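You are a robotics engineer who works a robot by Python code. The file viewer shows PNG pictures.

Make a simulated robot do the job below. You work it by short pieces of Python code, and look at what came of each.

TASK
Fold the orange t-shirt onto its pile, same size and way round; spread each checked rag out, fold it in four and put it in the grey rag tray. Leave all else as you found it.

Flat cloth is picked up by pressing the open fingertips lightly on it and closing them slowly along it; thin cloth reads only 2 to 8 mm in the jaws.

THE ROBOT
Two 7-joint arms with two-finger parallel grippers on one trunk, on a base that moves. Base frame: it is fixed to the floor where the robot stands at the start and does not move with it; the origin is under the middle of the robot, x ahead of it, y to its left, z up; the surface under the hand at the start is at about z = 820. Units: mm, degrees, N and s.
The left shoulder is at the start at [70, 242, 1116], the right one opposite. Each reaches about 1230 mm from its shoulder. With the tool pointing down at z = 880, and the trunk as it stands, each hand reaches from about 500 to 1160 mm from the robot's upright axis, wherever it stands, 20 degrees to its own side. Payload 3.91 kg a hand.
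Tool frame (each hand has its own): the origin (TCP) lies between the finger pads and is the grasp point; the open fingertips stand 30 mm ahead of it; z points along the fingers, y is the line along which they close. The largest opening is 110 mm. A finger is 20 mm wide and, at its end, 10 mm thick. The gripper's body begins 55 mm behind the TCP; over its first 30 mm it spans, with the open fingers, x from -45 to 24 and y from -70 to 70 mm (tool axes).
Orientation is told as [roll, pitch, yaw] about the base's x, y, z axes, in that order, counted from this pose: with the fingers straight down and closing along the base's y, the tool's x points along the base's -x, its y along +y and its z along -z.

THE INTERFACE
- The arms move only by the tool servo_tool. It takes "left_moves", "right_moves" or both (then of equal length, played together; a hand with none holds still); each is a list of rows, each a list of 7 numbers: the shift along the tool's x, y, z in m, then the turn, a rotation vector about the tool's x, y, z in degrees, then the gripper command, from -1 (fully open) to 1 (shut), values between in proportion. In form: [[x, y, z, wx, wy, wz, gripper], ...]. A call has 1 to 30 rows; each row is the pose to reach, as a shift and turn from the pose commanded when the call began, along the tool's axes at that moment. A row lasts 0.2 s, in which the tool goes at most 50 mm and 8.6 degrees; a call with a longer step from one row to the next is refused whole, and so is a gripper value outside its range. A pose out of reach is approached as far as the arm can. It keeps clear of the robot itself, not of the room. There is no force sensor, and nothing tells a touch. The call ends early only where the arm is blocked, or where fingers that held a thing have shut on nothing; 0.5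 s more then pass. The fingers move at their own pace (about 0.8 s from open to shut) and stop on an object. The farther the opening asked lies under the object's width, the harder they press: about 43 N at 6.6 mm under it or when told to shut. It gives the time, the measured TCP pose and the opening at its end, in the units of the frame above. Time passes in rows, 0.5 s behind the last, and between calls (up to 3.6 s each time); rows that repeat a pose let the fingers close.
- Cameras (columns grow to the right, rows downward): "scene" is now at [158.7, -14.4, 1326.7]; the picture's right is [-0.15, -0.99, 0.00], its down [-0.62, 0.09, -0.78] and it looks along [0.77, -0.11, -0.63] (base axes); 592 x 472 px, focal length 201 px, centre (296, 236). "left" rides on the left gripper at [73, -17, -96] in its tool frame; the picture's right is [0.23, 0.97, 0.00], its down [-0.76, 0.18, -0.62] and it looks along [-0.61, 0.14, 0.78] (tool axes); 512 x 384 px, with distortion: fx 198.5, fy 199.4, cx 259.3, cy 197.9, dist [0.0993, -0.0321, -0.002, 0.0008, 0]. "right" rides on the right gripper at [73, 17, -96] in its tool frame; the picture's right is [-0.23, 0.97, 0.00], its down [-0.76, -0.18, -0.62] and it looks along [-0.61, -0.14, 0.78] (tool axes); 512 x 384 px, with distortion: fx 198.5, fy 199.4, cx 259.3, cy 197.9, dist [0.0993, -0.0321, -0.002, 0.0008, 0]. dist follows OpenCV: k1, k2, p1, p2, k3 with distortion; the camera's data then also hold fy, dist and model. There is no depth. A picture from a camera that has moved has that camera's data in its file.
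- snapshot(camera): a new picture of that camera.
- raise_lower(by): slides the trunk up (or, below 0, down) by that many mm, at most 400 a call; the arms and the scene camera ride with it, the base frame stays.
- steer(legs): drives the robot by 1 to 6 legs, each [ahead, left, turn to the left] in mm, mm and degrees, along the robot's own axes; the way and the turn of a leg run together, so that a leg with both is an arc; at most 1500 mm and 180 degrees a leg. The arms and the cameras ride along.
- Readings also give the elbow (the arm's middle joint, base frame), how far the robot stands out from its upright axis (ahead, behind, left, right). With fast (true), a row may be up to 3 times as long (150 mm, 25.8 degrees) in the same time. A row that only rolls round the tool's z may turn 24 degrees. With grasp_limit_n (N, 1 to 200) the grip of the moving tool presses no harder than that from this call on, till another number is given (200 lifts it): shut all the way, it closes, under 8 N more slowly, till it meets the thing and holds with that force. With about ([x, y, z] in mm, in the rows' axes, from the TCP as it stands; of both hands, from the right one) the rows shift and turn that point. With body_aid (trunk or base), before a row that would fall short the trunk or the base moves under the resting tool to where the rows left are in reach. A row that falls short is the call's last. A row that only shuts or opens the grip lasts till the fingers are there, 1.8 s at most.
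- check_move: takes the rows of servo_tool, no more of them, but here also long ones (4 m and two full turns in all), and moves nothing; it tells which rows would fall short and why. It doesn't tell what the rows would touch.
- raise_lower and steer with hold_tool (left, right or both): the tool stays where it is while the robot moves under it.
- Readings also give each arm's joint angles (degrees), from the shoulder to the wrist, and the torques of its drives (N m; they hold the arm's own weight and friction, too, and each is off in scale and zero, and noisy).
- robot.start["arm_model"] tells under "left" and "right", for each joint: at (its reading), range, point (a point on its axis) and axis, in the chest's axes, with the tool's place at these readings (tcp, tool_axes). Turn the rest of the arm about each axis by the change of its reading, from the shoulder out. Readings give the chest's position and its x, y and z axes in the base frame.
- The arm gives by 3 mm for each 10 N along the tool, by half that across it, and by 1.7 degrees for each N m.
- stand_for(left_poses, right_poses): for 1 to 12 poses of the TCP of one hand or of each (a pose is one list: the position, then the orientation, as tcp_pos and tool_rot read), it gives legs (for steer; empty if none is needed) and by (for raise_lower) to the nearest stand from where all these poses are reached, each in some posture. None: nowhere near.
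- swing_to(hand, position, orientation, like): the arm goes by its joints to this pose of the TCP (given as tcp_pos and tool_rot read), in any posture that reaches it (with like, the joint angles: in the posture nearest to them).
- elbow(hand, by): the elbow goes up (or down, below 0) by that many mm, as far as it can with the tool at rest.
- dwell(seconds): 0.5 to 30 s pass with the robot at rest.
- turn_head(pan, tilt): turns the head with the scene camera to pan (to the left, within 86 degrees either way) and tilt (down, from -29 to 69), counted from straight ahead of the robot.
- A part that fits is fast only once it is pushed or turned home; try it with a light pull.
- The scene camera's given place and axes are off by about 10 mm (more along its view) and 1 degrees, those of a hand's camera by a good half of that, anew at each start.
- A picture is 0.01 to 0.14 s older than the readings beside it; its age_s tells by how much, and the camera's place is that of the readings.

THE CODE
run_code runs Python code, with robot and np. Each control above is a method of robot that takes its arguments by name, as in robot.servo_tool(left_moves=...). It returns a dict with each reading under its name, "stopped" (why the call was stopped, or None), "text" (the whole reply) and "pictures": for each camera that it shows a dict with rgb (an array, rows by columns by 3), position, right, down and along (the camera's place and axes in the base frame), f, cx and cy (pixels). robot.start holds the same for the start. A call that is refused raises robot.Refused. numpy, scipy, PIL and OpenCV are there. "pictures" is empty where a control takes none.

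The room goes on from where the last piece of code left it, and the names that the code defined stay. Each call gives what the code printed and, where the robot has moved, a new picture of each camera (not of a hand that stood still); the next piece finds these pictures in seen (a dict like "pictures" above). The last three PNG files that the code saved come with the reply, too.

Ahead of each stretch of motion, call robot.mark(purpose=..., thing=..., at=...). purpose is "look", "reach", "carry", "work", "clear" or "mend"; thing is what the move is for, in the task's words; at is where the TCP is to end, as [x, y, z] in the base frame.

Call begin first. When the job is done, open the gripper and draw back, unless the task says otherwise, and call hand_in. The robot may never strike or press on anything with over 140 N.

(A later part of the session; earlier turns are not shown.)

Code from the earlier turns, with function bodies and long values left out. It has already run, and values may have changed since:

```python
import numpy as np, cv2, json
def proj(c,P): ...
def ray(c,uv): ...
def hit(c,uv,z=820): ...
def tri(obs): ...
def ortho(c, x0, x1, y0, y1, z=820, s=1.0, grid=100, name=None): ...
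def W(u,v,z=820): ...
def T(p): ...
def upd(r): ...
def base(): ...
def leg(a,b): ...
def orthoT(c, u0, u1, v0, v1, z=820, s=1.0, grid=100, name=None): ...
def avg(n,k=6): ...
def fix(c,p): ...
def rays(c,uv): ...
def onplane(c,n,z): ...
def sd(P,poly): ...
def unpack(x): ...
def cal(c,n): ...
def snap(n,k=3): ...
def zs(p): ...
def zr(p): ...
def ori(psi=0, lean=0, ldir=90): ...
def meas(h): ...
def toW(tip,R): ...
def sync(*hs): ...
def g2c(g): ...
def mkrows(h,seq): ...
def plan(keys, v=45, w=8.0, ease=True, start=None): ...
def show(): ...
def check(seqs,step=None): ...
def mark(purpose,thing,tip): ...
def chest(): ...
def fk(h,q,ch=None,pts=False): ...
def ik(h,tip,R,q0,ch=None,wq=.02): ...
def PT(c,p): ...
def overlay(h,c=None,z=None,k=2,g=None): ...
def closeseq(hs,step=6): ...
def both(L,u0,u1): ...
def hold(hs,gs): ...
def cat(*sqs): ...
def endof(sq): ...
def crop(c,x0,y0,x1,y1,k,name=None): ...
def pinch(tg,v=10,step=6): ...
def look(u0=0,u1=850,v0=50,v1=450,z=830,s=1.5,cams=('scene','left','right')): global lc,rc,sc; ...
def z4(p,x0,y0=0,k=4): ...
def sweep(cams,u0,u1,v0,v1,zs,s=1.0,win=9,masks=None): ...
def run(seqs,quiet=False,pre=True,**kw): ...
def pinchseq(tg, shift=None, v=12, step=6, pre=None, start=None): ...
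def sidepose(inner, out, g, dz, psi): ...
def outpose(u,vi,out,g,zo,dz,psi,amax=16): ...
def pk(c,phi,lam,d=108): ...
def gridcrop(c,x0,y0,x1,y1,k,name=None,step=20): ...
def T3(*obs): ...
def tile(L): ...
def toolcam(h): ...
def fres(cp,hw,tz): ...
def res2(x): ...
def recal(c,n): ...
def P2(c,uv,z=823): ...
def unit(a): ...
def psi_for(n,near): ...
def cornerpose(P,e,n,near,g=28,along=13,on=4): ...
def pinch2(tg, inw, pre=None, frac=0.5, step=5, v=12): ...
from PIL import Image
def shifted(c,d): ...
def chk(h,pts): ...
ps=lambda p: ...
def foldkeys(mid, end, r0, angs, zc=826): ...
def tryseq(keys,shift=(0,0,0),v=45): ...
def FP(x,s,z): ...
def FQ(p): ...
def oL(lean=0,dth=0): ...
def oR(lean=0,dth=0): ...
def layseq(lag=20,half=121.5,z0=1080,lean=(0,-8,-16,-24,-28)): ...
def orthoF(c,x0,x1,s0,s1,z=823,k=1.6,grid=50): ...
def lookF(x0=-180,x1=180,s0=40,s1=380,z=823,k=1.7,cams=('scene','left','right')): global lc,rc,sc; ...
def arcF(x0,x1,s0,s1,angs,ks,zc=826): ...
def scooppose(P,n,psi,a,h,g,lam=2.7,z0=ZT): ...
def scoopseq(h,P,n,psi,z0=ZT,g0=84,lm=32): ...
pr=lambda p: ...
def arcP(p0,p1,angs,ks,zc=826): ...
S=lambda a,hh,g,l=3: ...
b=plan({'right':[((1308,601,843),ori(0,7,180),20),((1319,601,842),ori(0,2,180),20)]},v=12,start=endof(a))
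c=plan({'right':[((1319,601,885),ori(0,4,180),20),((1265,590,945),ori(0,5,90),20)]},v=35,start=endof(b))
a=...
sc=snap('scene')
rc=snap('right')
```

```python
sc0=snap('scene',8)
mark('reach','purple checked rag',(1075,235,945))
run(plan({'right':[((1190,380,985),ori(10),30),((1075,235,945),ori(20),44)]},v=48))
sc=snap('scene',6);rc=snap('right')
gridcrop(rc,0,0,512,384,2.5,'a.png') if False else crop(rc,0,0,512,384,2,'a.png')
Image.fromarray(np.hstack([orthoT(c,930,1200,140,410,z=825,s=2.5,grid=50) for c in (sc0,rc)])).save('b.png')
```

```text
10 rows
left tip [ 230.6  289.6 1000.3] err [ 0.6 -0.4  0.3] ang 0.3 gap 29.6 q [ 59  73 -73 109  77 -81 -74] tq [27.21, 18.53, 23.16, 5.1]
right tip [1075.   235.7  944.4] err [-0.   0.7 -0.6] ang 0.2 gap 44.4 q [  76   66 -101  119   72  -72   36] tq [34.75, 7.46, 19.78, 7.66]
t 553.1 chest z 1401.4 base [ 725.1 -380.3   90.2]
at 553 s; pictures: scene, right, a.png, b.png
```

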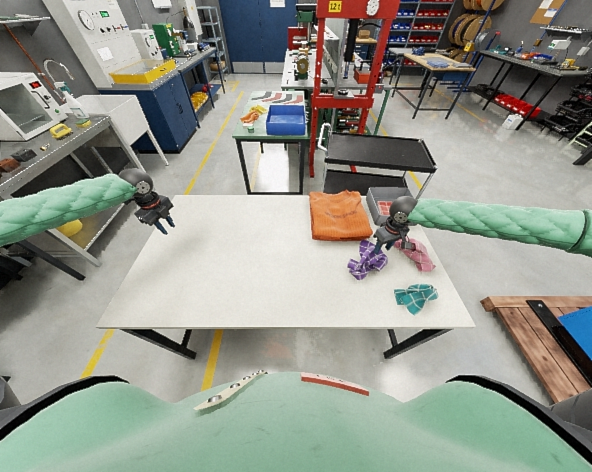

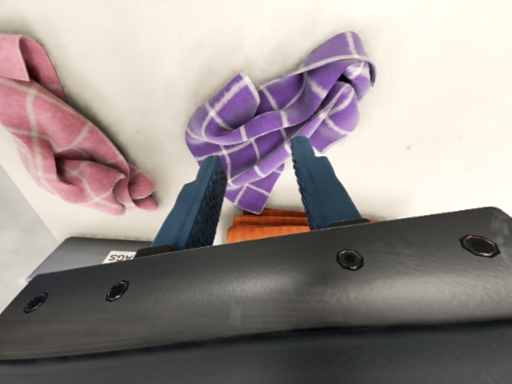

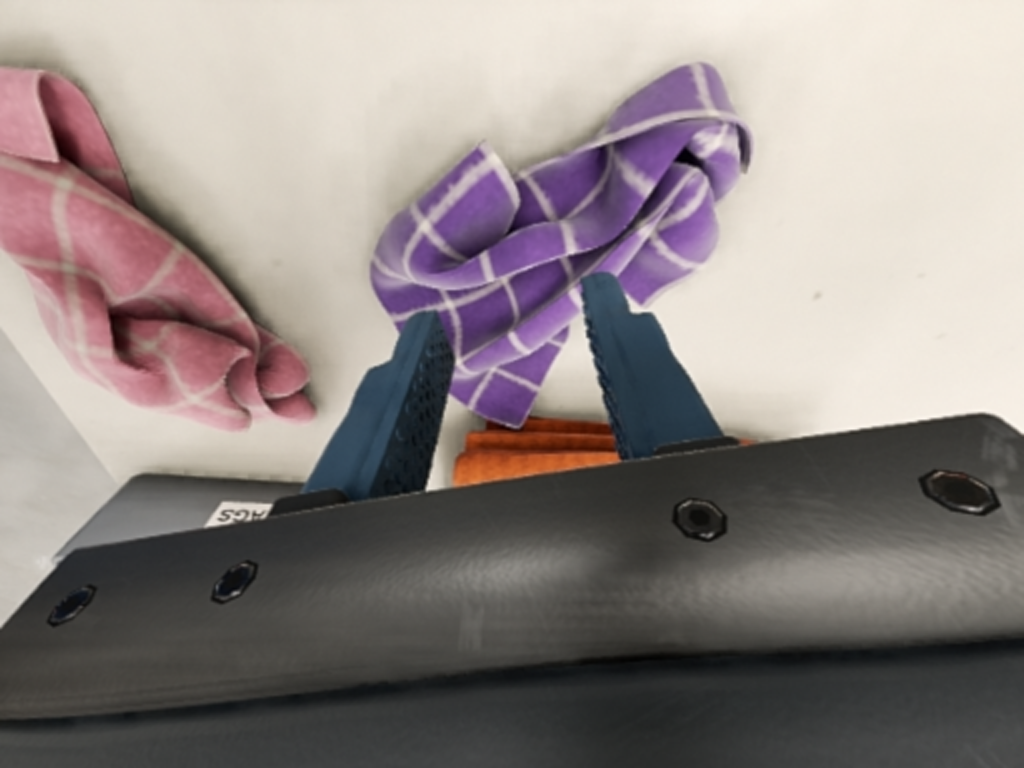

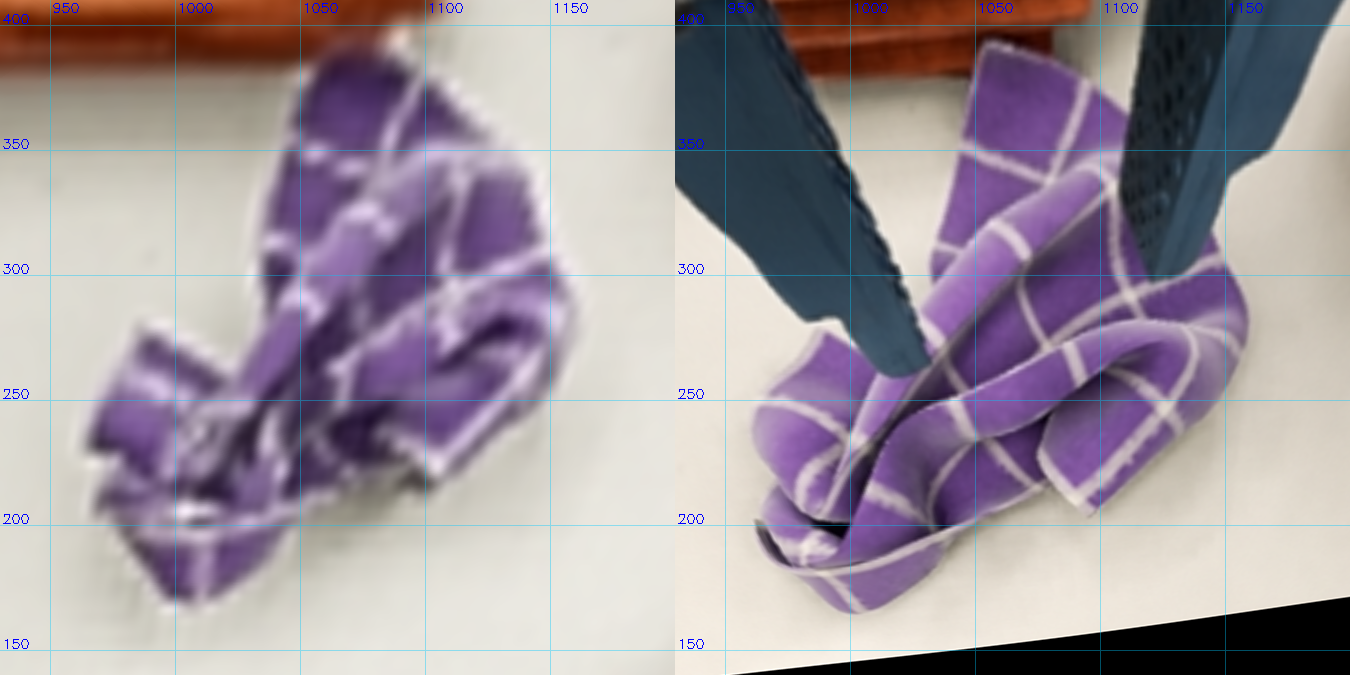

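```python
rc=snap('right',8);rcA=rc
gridcrop(rc,270,15,400,165,7,'a.png',10)
gridcrop(rc,180,55,290,150,8,'b.png',10)
gridcrop(sc0,342,248,392,285,20,'c.png',5)
```

```text
at 553 s; pictures: a.png, b.png, c.png
```

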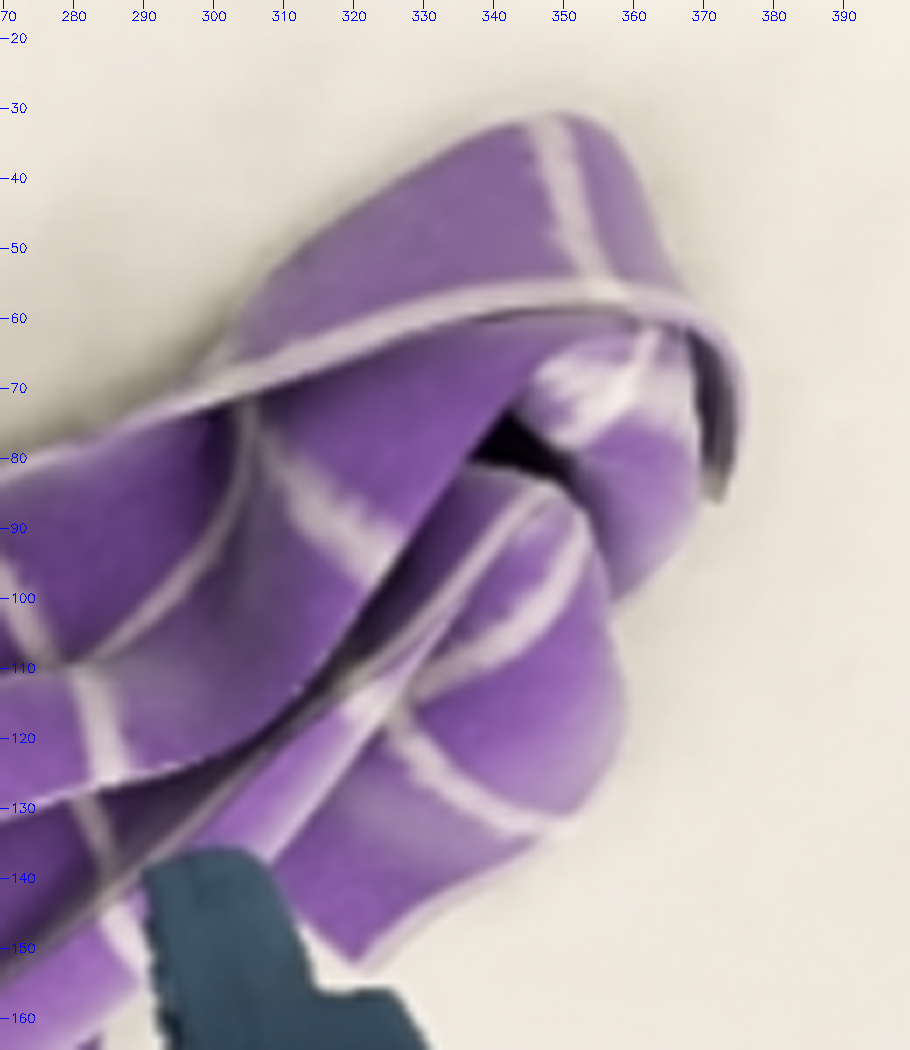

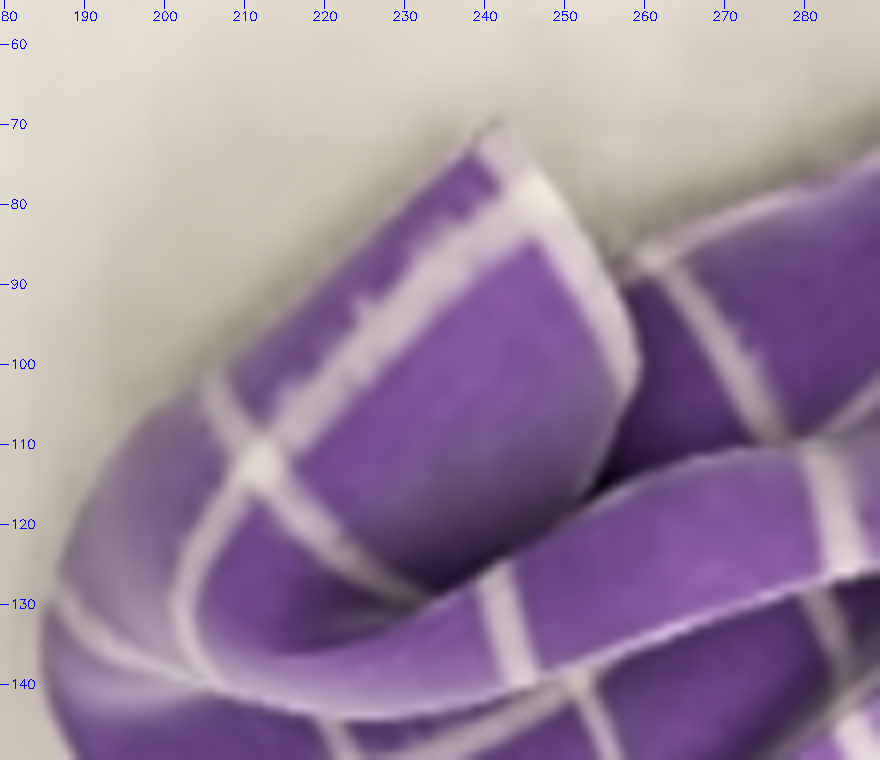

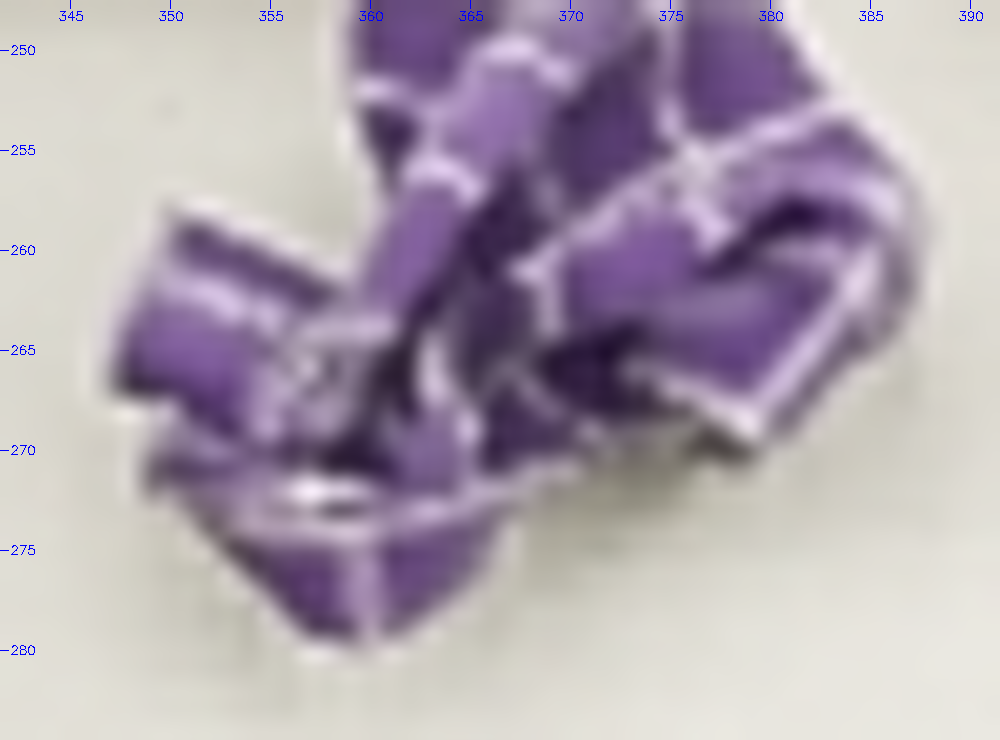

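```python
for nm,a,b in [('hemX',(359.6,274),(355.5,57)),('D',(348.8,271.5),(372,86)),('bulge',(357.3,271.9),(357,72)),('B',(350,257.8),(321.5,153)),('Bline',(347.2,265.5),(350,133)),('Bline2',(349.3,261.3),(350,133)),('Cx',(379,268.4),(246,79.5)),('Ctip',(378.5,270.3),(241.5,69.5)),('bottom',(359.7,279.8),(348,31))]:
    print(nm,T3((sc0,a),(rc,b)))
print(T(rc['position']),T(sc0['position']))
```

```text
hemX (array([1001.9,  179.8,  855.7]), array([0.7, 0.7]))
D (array([966.1, 202.1, 833.7]), array([1.2, 1.2]))
bulge (array([995. , 190. , 854.2]), array([0., 0.]))
B (array([986.8, 280.5, 822.5]), array([1.2, 1.2]))
Bline (array([965.7, 245.3, 823.7]), array([5.1, 5.1]))
Bline2 (array([973. , 245.2, 846. ]), array([2.2, 2.2]))
Cx (array([1089.5,  205.5,  858.1]), array([0.1, 0.1]))
Ctip (array([1092.9,  202.3,  844.9]), array([2.2, 2.2]))
bottom (array([1006.1,  165.2,  831.2]), array([0.1, 0.1]))
[1081.5  172.8 1061.7] [ 730.3 -235.9 1598.5]
at 553 s; pictures: none, as the robot has not moved
```

```python
mark('reach','purple checked rag',(988,265,880))
run(plan({'right':[((988,265,885),ori(-37),44)]},v=40))
sc=snap('scene',6);rc=snap('right',5)
Image.fromarray(overlay('right',rc,k=2.5 and 2)).save('a.png')
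Image.fromarray(np.hstack([orthoT(c,930,1080,160,310,z=823,s=4.5,grid=25) for c in (rcA,rc)])).save('b.png')
```

```text
9 rows
left tip [ 230.3  289.6 1000.1] err [ 0.3 -0.4  0.1] ang 0.3 gap 29.6 q [ 59  73 -73 109  77 -81 -74] tq [26.98, 18.98, 22.37, 5.54]
right tip [987.7 266.  884.8] err [-0.3  1.  -0.2] ang 0.3 gap 44.4 q [ 69  55 -98 113  68 -72  99] tq [39.87, 9.05, 20.49, 9.67]
t 555.3 chest z 1399.9 base [ 725.1 -380.2   90.2]
at 555 s; pictures: scene, right, a.png, b.png
```

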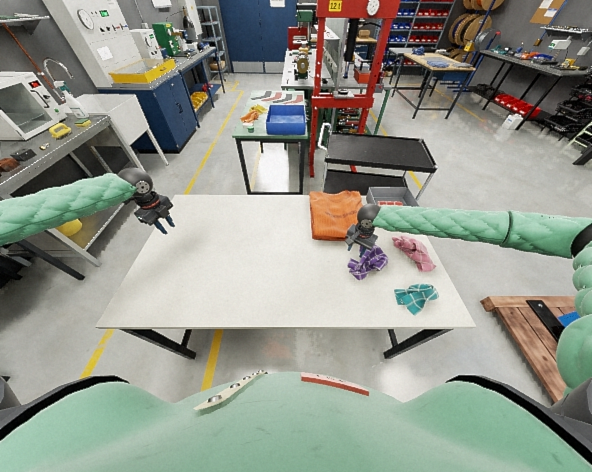

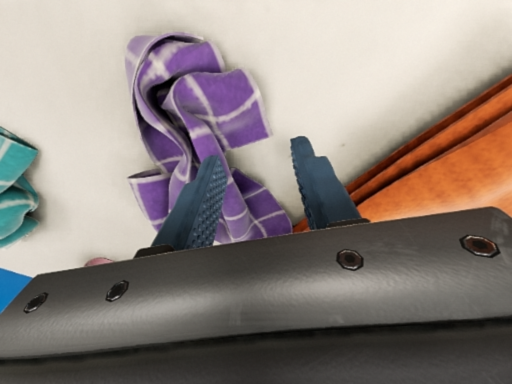

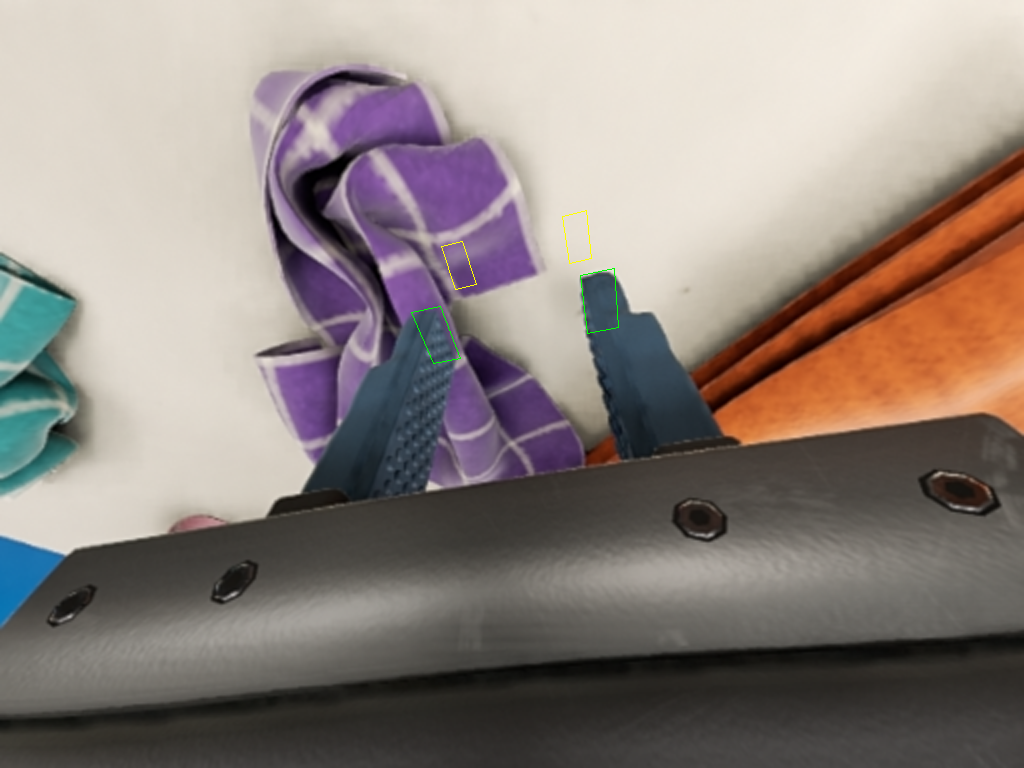

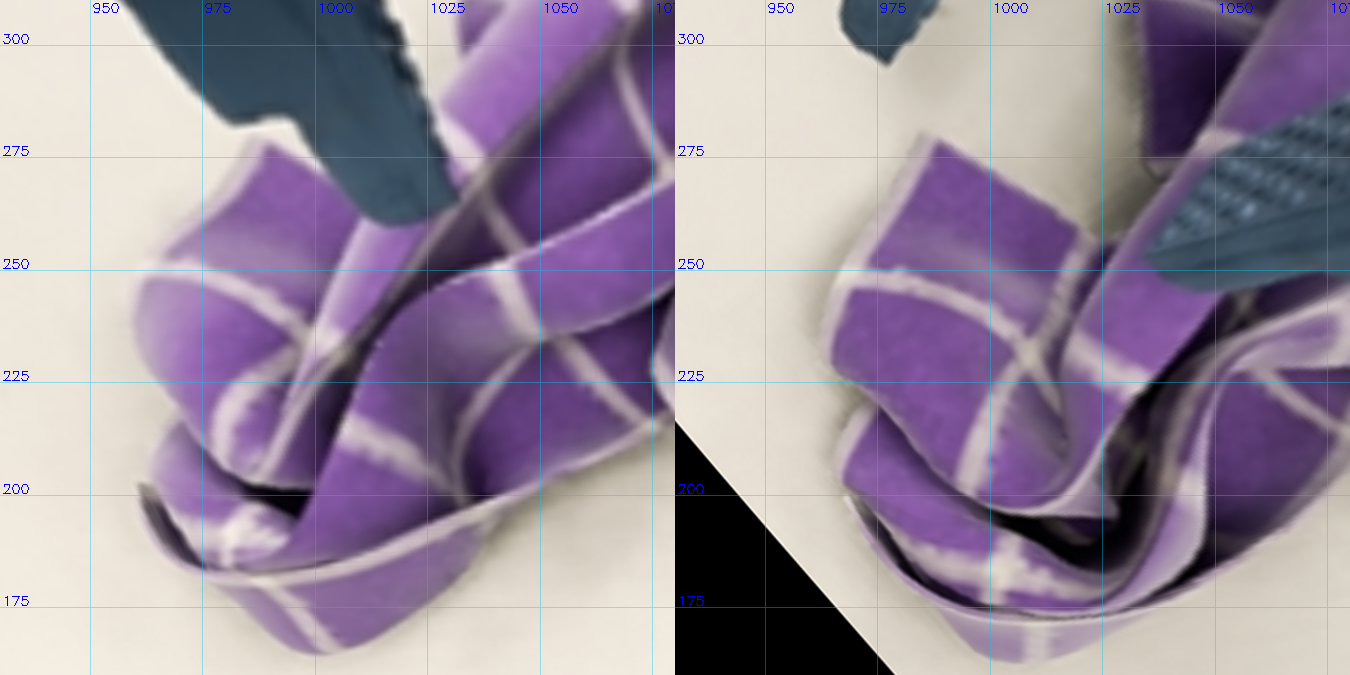

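```python
d2=lambda a: np.array([np.cos(np.radians(a)),np.sin(np.radians(a)),0])
Cn=np.array([985.5,280.7,0]);n=d2(-29);e=d2(-119);P=Cn+e*8.5
t,R,g=scooppose(P,n,151,-7,24,39,4)
mark('reach','purple checked rag',t-[0,0,24])
sq=plan({'right':[((t[0],t[1],872),ori(57),39),(t,R,g)]},v=40,w=20)
run(sq,fast=True)
rc=snap('right',5)
Image.fromarray(overlay('right',rc,k=2)).save('a.png')
orthoT(rc,930,1080,190,320,z=823,s=6,grid=25,name='b.png')
```

```text
Traceback (most recent call last):
  File "code174", line 6, in <module>
    run(sq,fast=True)
    ~~~^^^^^^^^^^^^^^
  File "code44", line 8, in run
    if 'every row is in reach' not in t: raise RuntimeError('precheck (%d rows): '%n+t)
                                         ^^^^^^^^^^^^^^^^^^^^^^^^^^^^^^^^^^^^^^^^^^^^^^
RuntimeError: precheck (11 rows): right hand would fall short: row 10, 11 (row 10: joint 6, 7 at its end (1 is at the shoulder); short by 1.0 mm and 59.0 degrees; another posture of the arm reaches the last pose; with body_aid the robot looks for a place from which the rows are in reach)
at 555 s; pictures: scene
```

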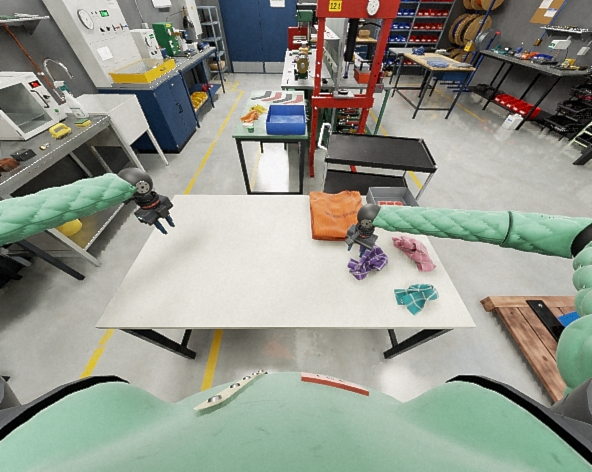

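```python
s=sq['right']
run({'right':s[:6]},fast=True,quiet=True)
run({'right':s[6:]},fast=True)
rc=snap('right',5)
Image.fromarray(overlay('right',rc,k=2)).save('a.png')
orthoT(rc,930,1080,190,320,z=823,s=6,grid=25,name='b.png')
```

```text
5 rows
left tip [ 230.4  289.6 1000.2] err [ 0.4 -0.4  0.2] ang 0.3 gap 29.6 q [ 59  73 -73 109  77 -81 -74] tq [27.01, 18.66, 22.89, 5.67]
right tip [991.9 268.2 846.5] err [-0.4  1.   0.1] ang 0.2 gap 39.6 q [  82   50 -118  109   72  -64  -85] tq [43.49, 4.12, 19.37, 8.07]
t 558.6 chest z 1400.6 base [ 725.1 -380.3   90.2]
at 559 s; pictures: scene, right, a.png, b.png
```

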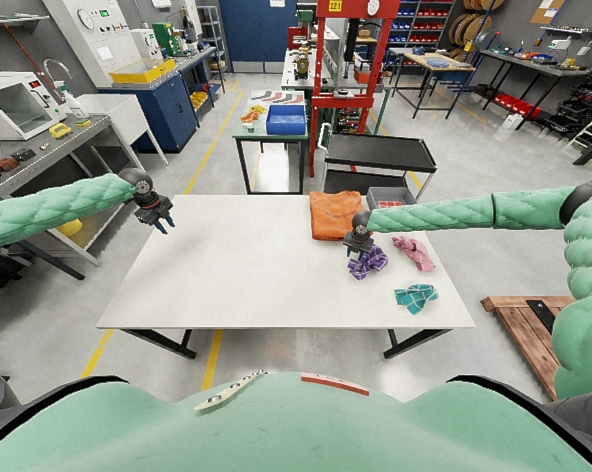

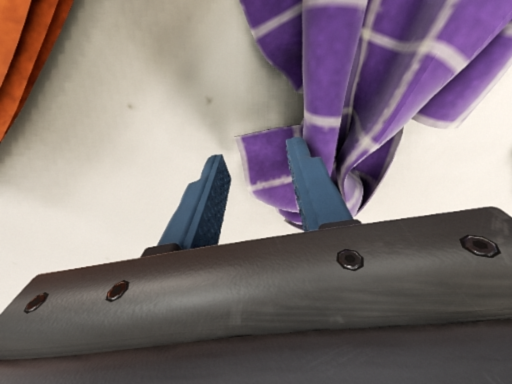

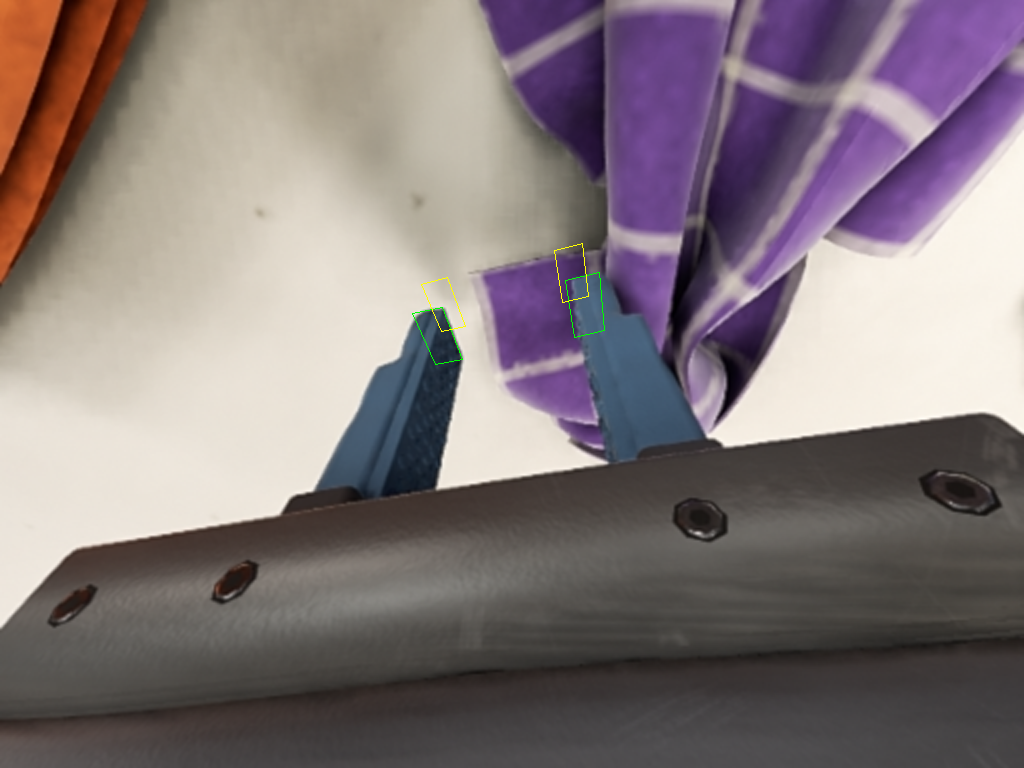

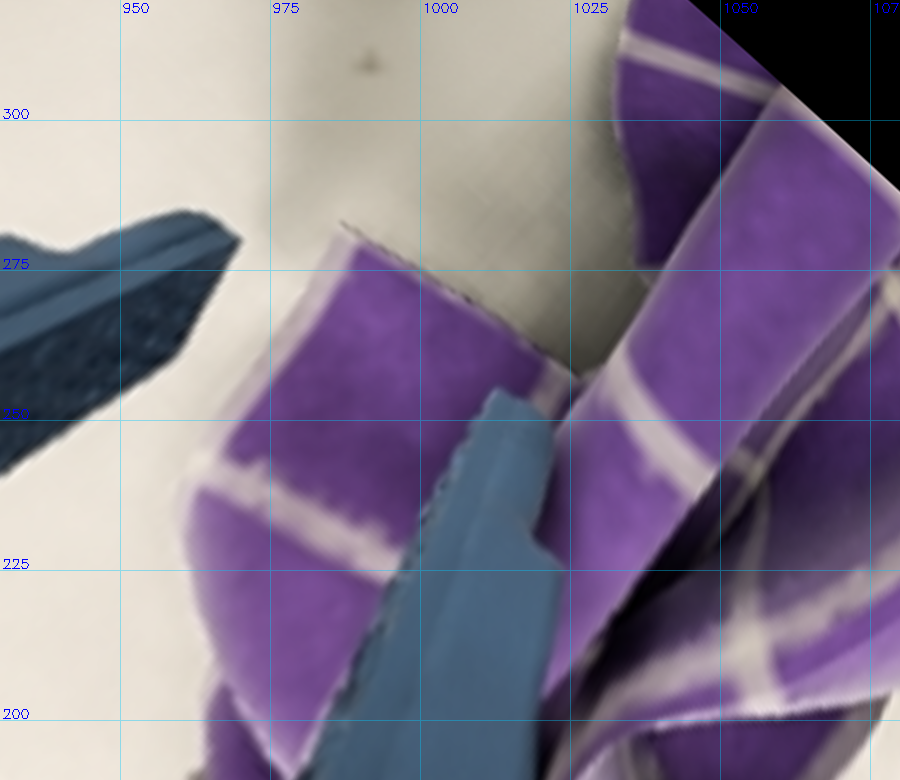

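```python
Cn=np.array([986,281.2,0]);P=Cn+e*7.5
S=lambda a,h,g,lam=3.5: scooppose(P,n,151,a,h,g,lam)
a=plan({'right':[S(-6,6,39),S(-6,-.9,39)]},v=[14,5])
b={'right':[S(-2.5,-.9,34),S(1,-.9,34),S(4,-.8,29),S(7,1.8,29),S(10,5,24),S(13,8.5,24),S(15.5,11,19)]}
run(cat(a,b))
rc=snap('right',5)
crop(rc,180,90,340,220,6,'a.png')
```

```text
11 rows
left tip [ 230.3  289.5 1000.2] err [ 0.3 -0.5  0.2] ang 0.3 gap 29.6 q [ 59  73 -73 109  77 -81 -74] tq [27.0, 18.65, 23.08, 5.14]
right tip [1003.7  263.5  832.7] err [-0.5  1.   0.1] ang 0.2 gap 17.6 q [  81   51 -118  109   71  -62  -86] tq [42.86, 4.2, 18.8, 7.89]
t 561.6 chest z 1400.8 base [ 725.1 -380.2   90.2]
at 562 s; pictures: scene, right, a.png
```

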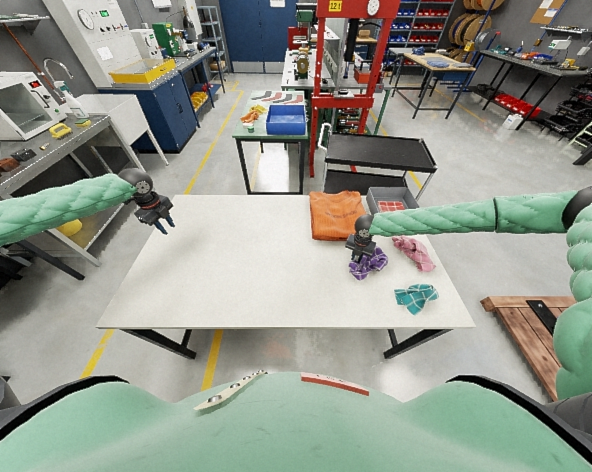

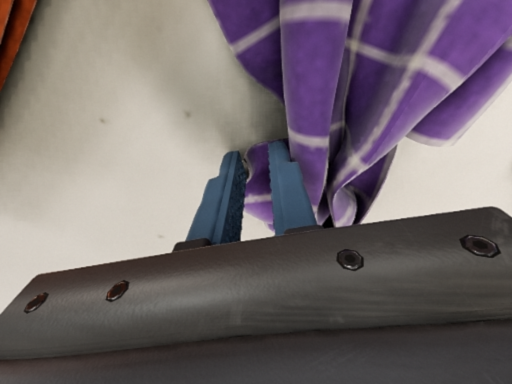

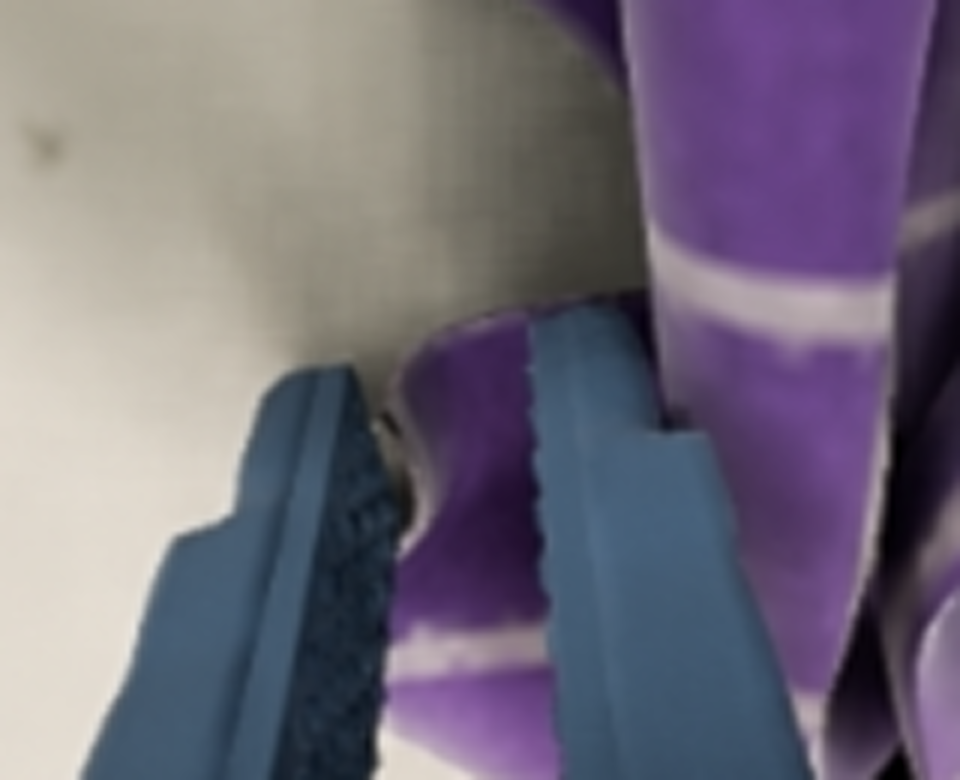

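```python
b={'right':[S(15.5,8,19),S(15.5,4.5,19),S(16,4.3,12),S(16.5,4.3,6)]}
t,R,_=S(17,4.3,3);b['right']+=[(t,R,0),(t,R,0)]
run(b)
rc=snap('right',3);i1=crop(rc,180,90,340,220,4)
mark('carry','purple checked rag',(700,380,1222))
run(plan({'right':[(t+[-8,-6,55],ori(145),0)]},v=25))
rc=snap('right',3);Image.fromarray(np.hstack([i1,crop(rc,180,90,340,220,4)])).save('a.png')
```

```text
6 rows
left tip [ 230.3  289.6 1000.1] err [ 0.3 -0.4  0.1] ang 0.3 gap 29.6 q [ 59  73 -73 109  77 -81 -74] tq [27.2, 19.05, 23.07, 5.1]
right tip [998.8 266.3 824.9] err [ 0.3  0.6 -0.5] ang 0.2 gap 1.6 q [  80   50 -118  108   71  -62  -85] tq [43.33, 4.05, 18.98, 7.71]
t 562.9 chest z 1400.8 base [ 725.1 -380.2   90.2]
4 rows
left tip [230.2 289.8 999.9] err [ 0.2 -0.2 -0.1] ang 0.3 gap 29.6 q [ 59  73 -73 109  77 -81 -74] tq [26.67, 19.3, 22.71, 5.36]
right tip [990.5 260.9 880. ] err [-0.1  1.2 -0.4] ang 0.4 gap 1.6 q [  83   53 -116  113   72  -63  -80] tq [42.08, 4.11, 19.41, 8.42]
t 564.3 chest z 1400.6 base [ 725.1 -380.2   90.2]
at 564 s; pictures: scene, right, a.png
```

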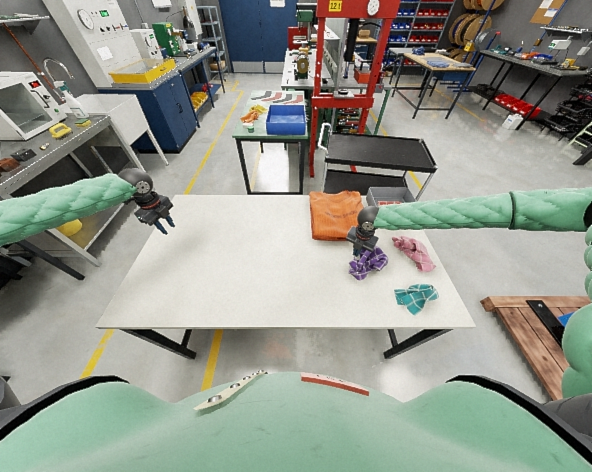

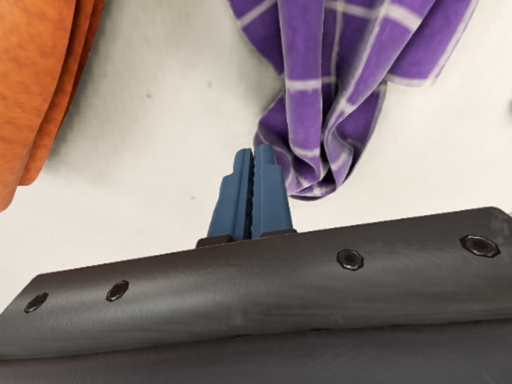

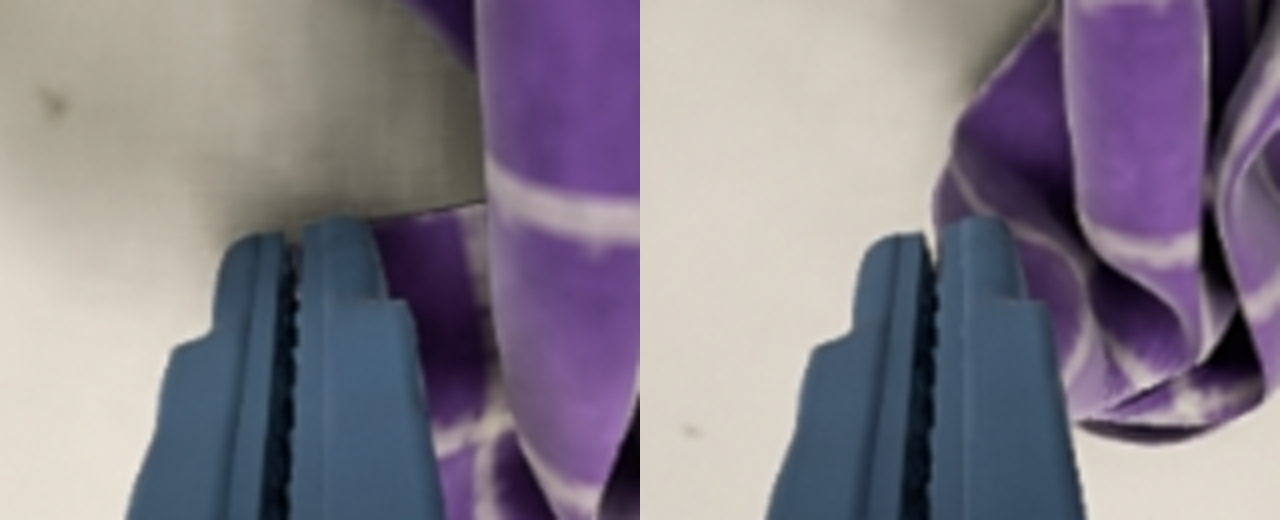

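```python
crop(snap('scene',4),335,225,400,290,10,'c.png')
k={'right':[((965,240,1050),ori(135),0),((880,245,1200),ori(122),0),((760,290,1228),ori(112),0),((700,380,1222),ori(105),0)],
   'left':[((300,280,1010),ori(-95,15,60),30),((420,275,1020),ori(-70,40,50),30),((510,270,1020),ori(-52,60,46),28),((560,280,1020),ori(-45,70,45),26)]}
sq=plan(k,v=[40,40,36,26]);check(sq)
```

```text
19 rows: every row is in reach
at 564 s; pictures: scene, c.png
```

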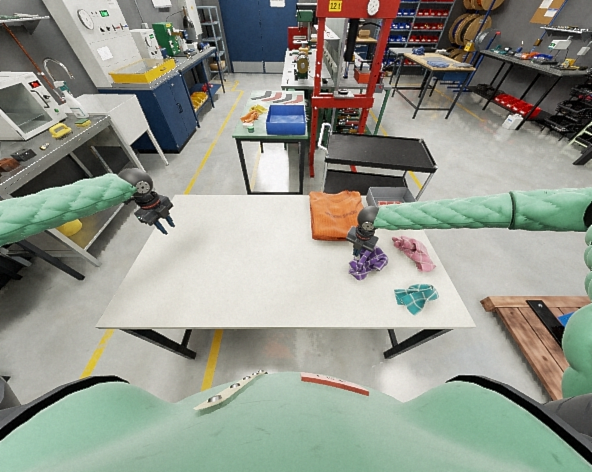

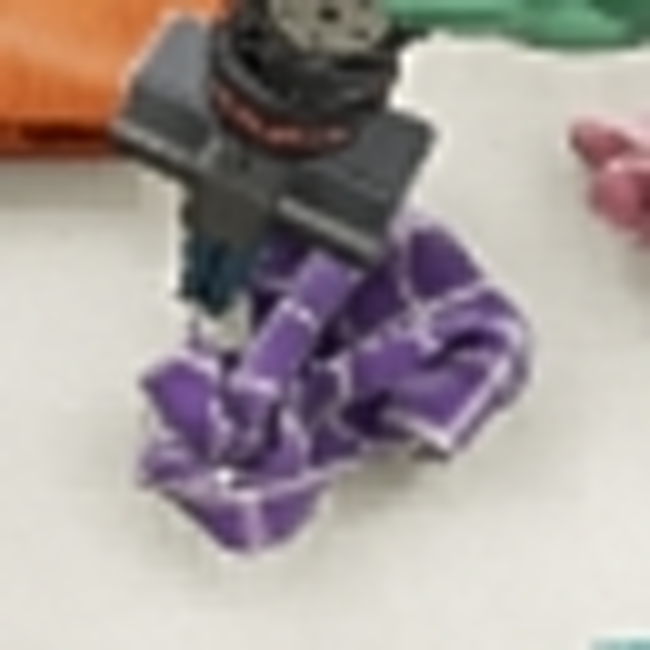

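```python
run(sq)
sc=snap('scene',3);lc=snap('left',2);rc=snap('right',2)
crop(sc,230,130,370,290,6,'a.png');crop(lc,0,0,512,384,2,'b.png')
```

```text
19 rows
left tip [ 559.8  279.7 1020.6] err [-0.2 -0.3  0.6] ang 0.4 gap 25.6 q [ 22  61 -50 127  24 -21  31] tq [20.13, 24.51, 18.96, 12.85]
right tip [ 700.9  380.4 1222.4] err [0.9 0.4 0.4] ang 0.4 gap 1.6 q [ 102   26 -100  100  100  -83  -33] tq [55.7, 0.21, 22.95, 1.23]
t 569.4 chest z 1400.8 base [ 725.1 -380.2   90.2]
at 572 s; pictures: scene, right, left, a.png, b.png
```

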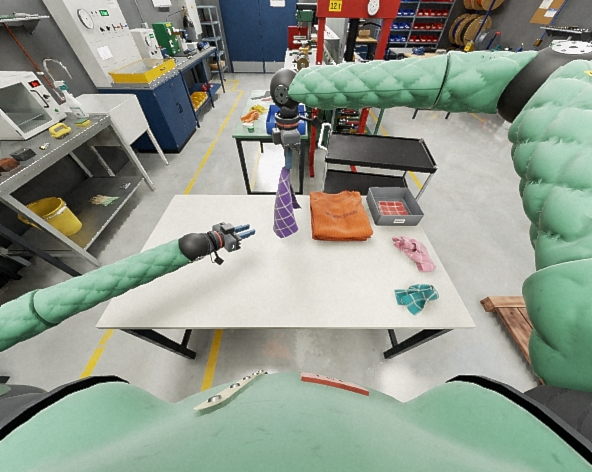

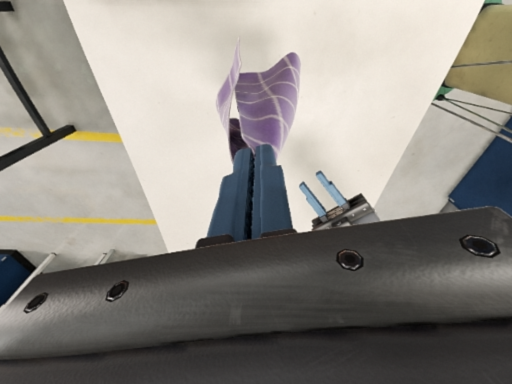

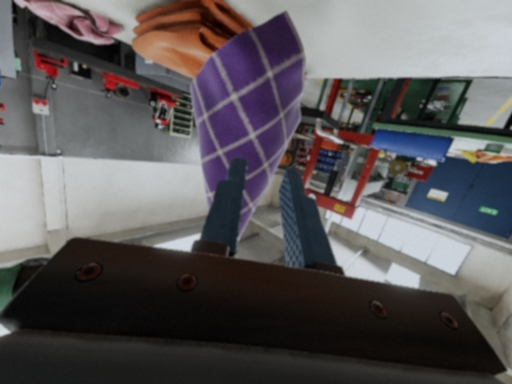

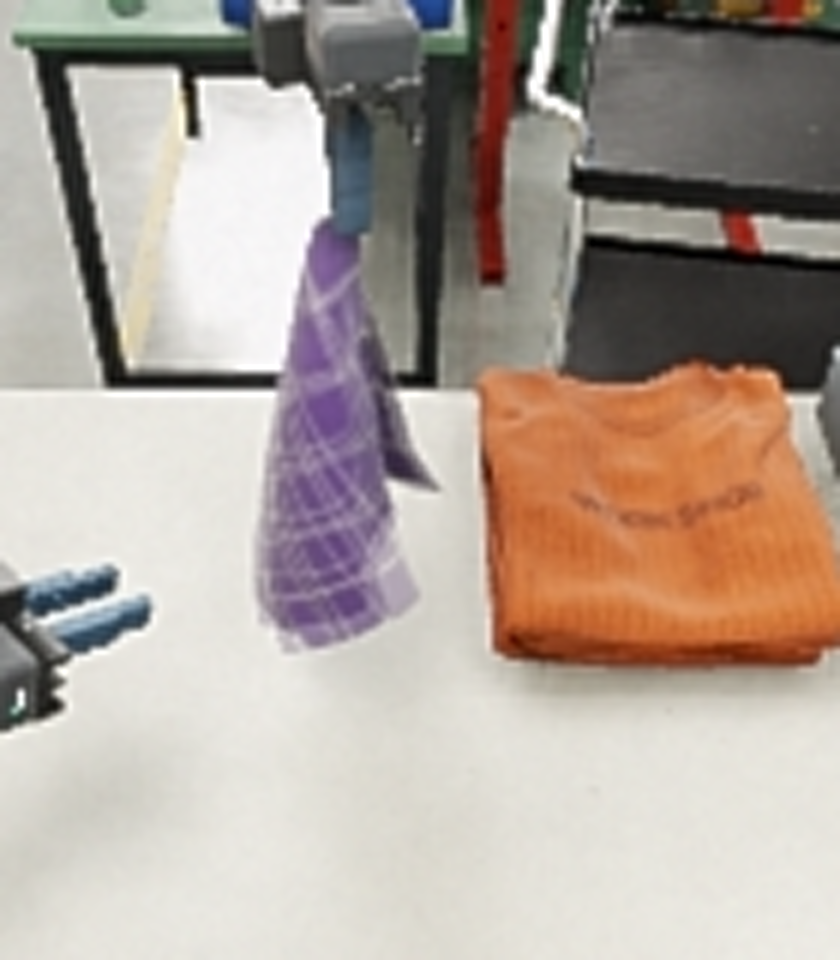

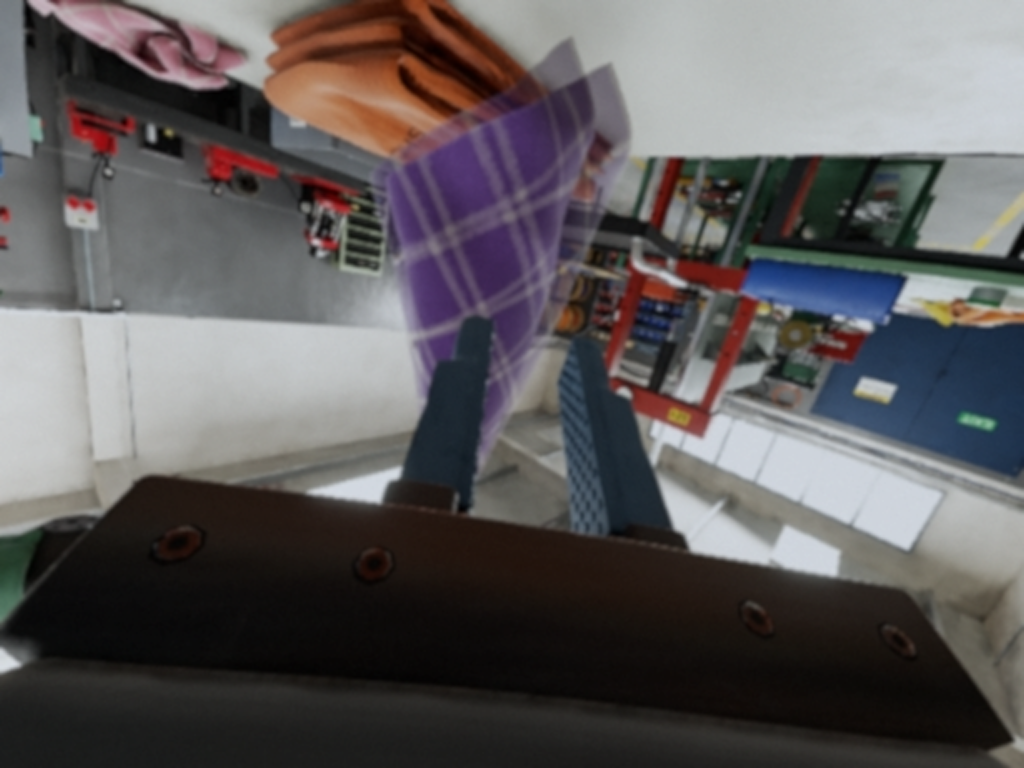

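```python
sc=snap('scene',2);lc=snap('left',2);rc=snap('right',2)
gridcrop(sc,255,155,325,250,10,'a.png',10);gridcrop(lc,170,0,340,250,4,'b.png');gridcrop(rc,190,20,330,190,6,'c.png',10)
```

```text
at 574 s; pictures: a.png, b.png, c.png
```

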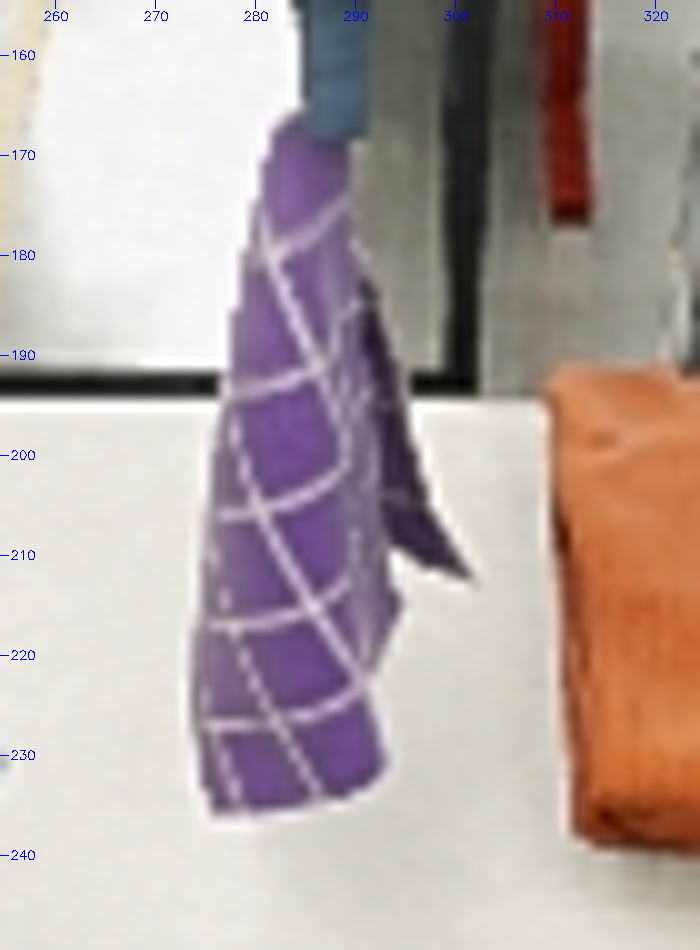

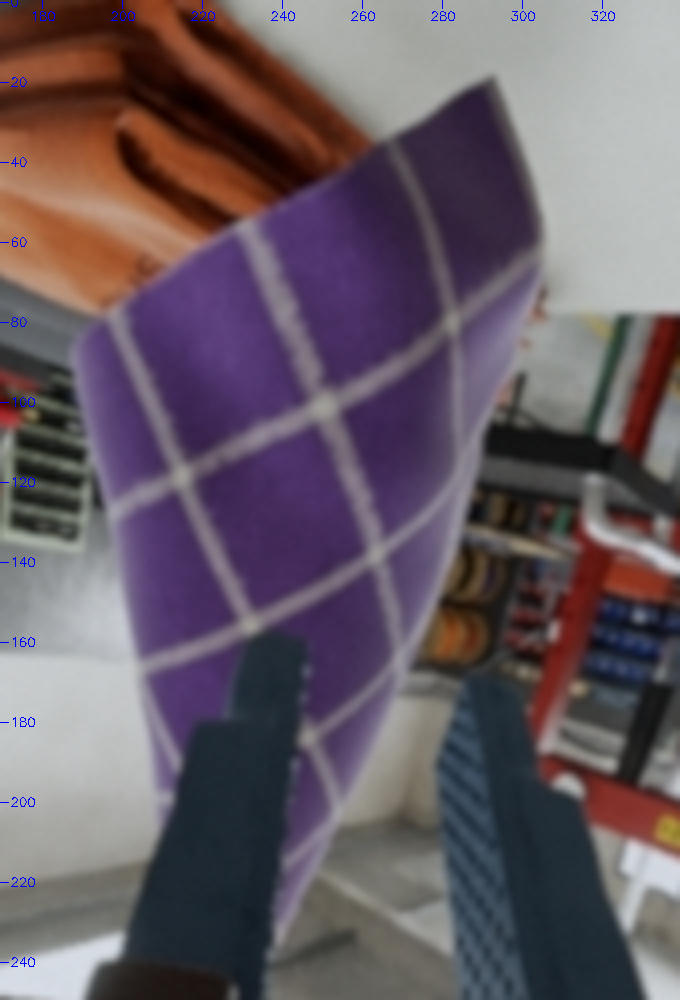

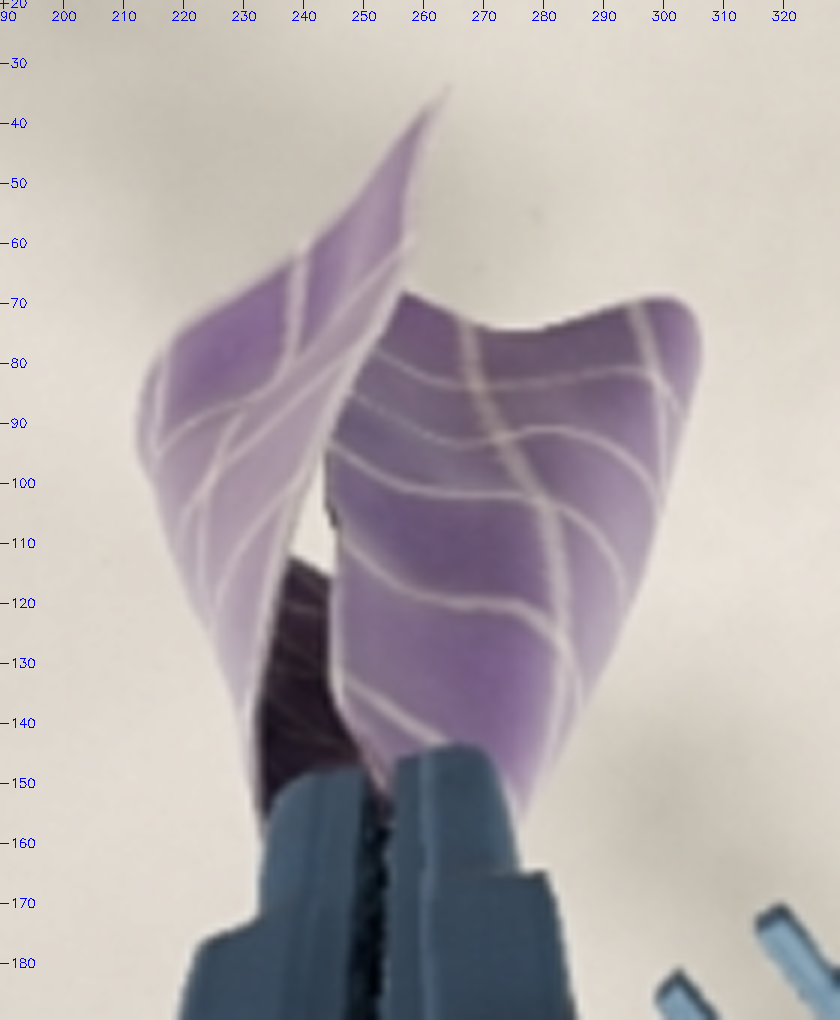

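```python
sc=snap('scene',1);rc=snap('right',1);lc=snap('left',1)
gridcrop(sc,255,155,325,250,10,'a.png',10);gridcrop(rc,190,20,330,190,6,'c.png',10)
print(T3((sc,(302,212.5)),(rc,(264,34))),T3((sc,(294.5,215)),(rc,(256,68))),T3((sc,(275.7,236)),(lc,(292.5,18.5))))
for z in (985,1000): print([P2(rc,p,z) for p in [(264,34),(240,61),(216,79)]])
```

```text
(array([ 758.7,  375.5, 1018.3]), array([1.4, 1.4])) (array([725.1, 384.2, 995.2]), array([1., 1.])) (array([637.3, 365. , 882.5]), array([4.7, 4.7]))
[array([759.7, 374.9, 985. ]), array([729.9, 407.7, 985. ]), array([706.5, 444.5, 985. ])]
[array([ 759.9,  375.1, 1000. ]), array([ 731.3,  406.6, 1000. ]), array([ 709. ,  441.8, 1000. ])]
at 574 s; pictures: a.png, c.png
```

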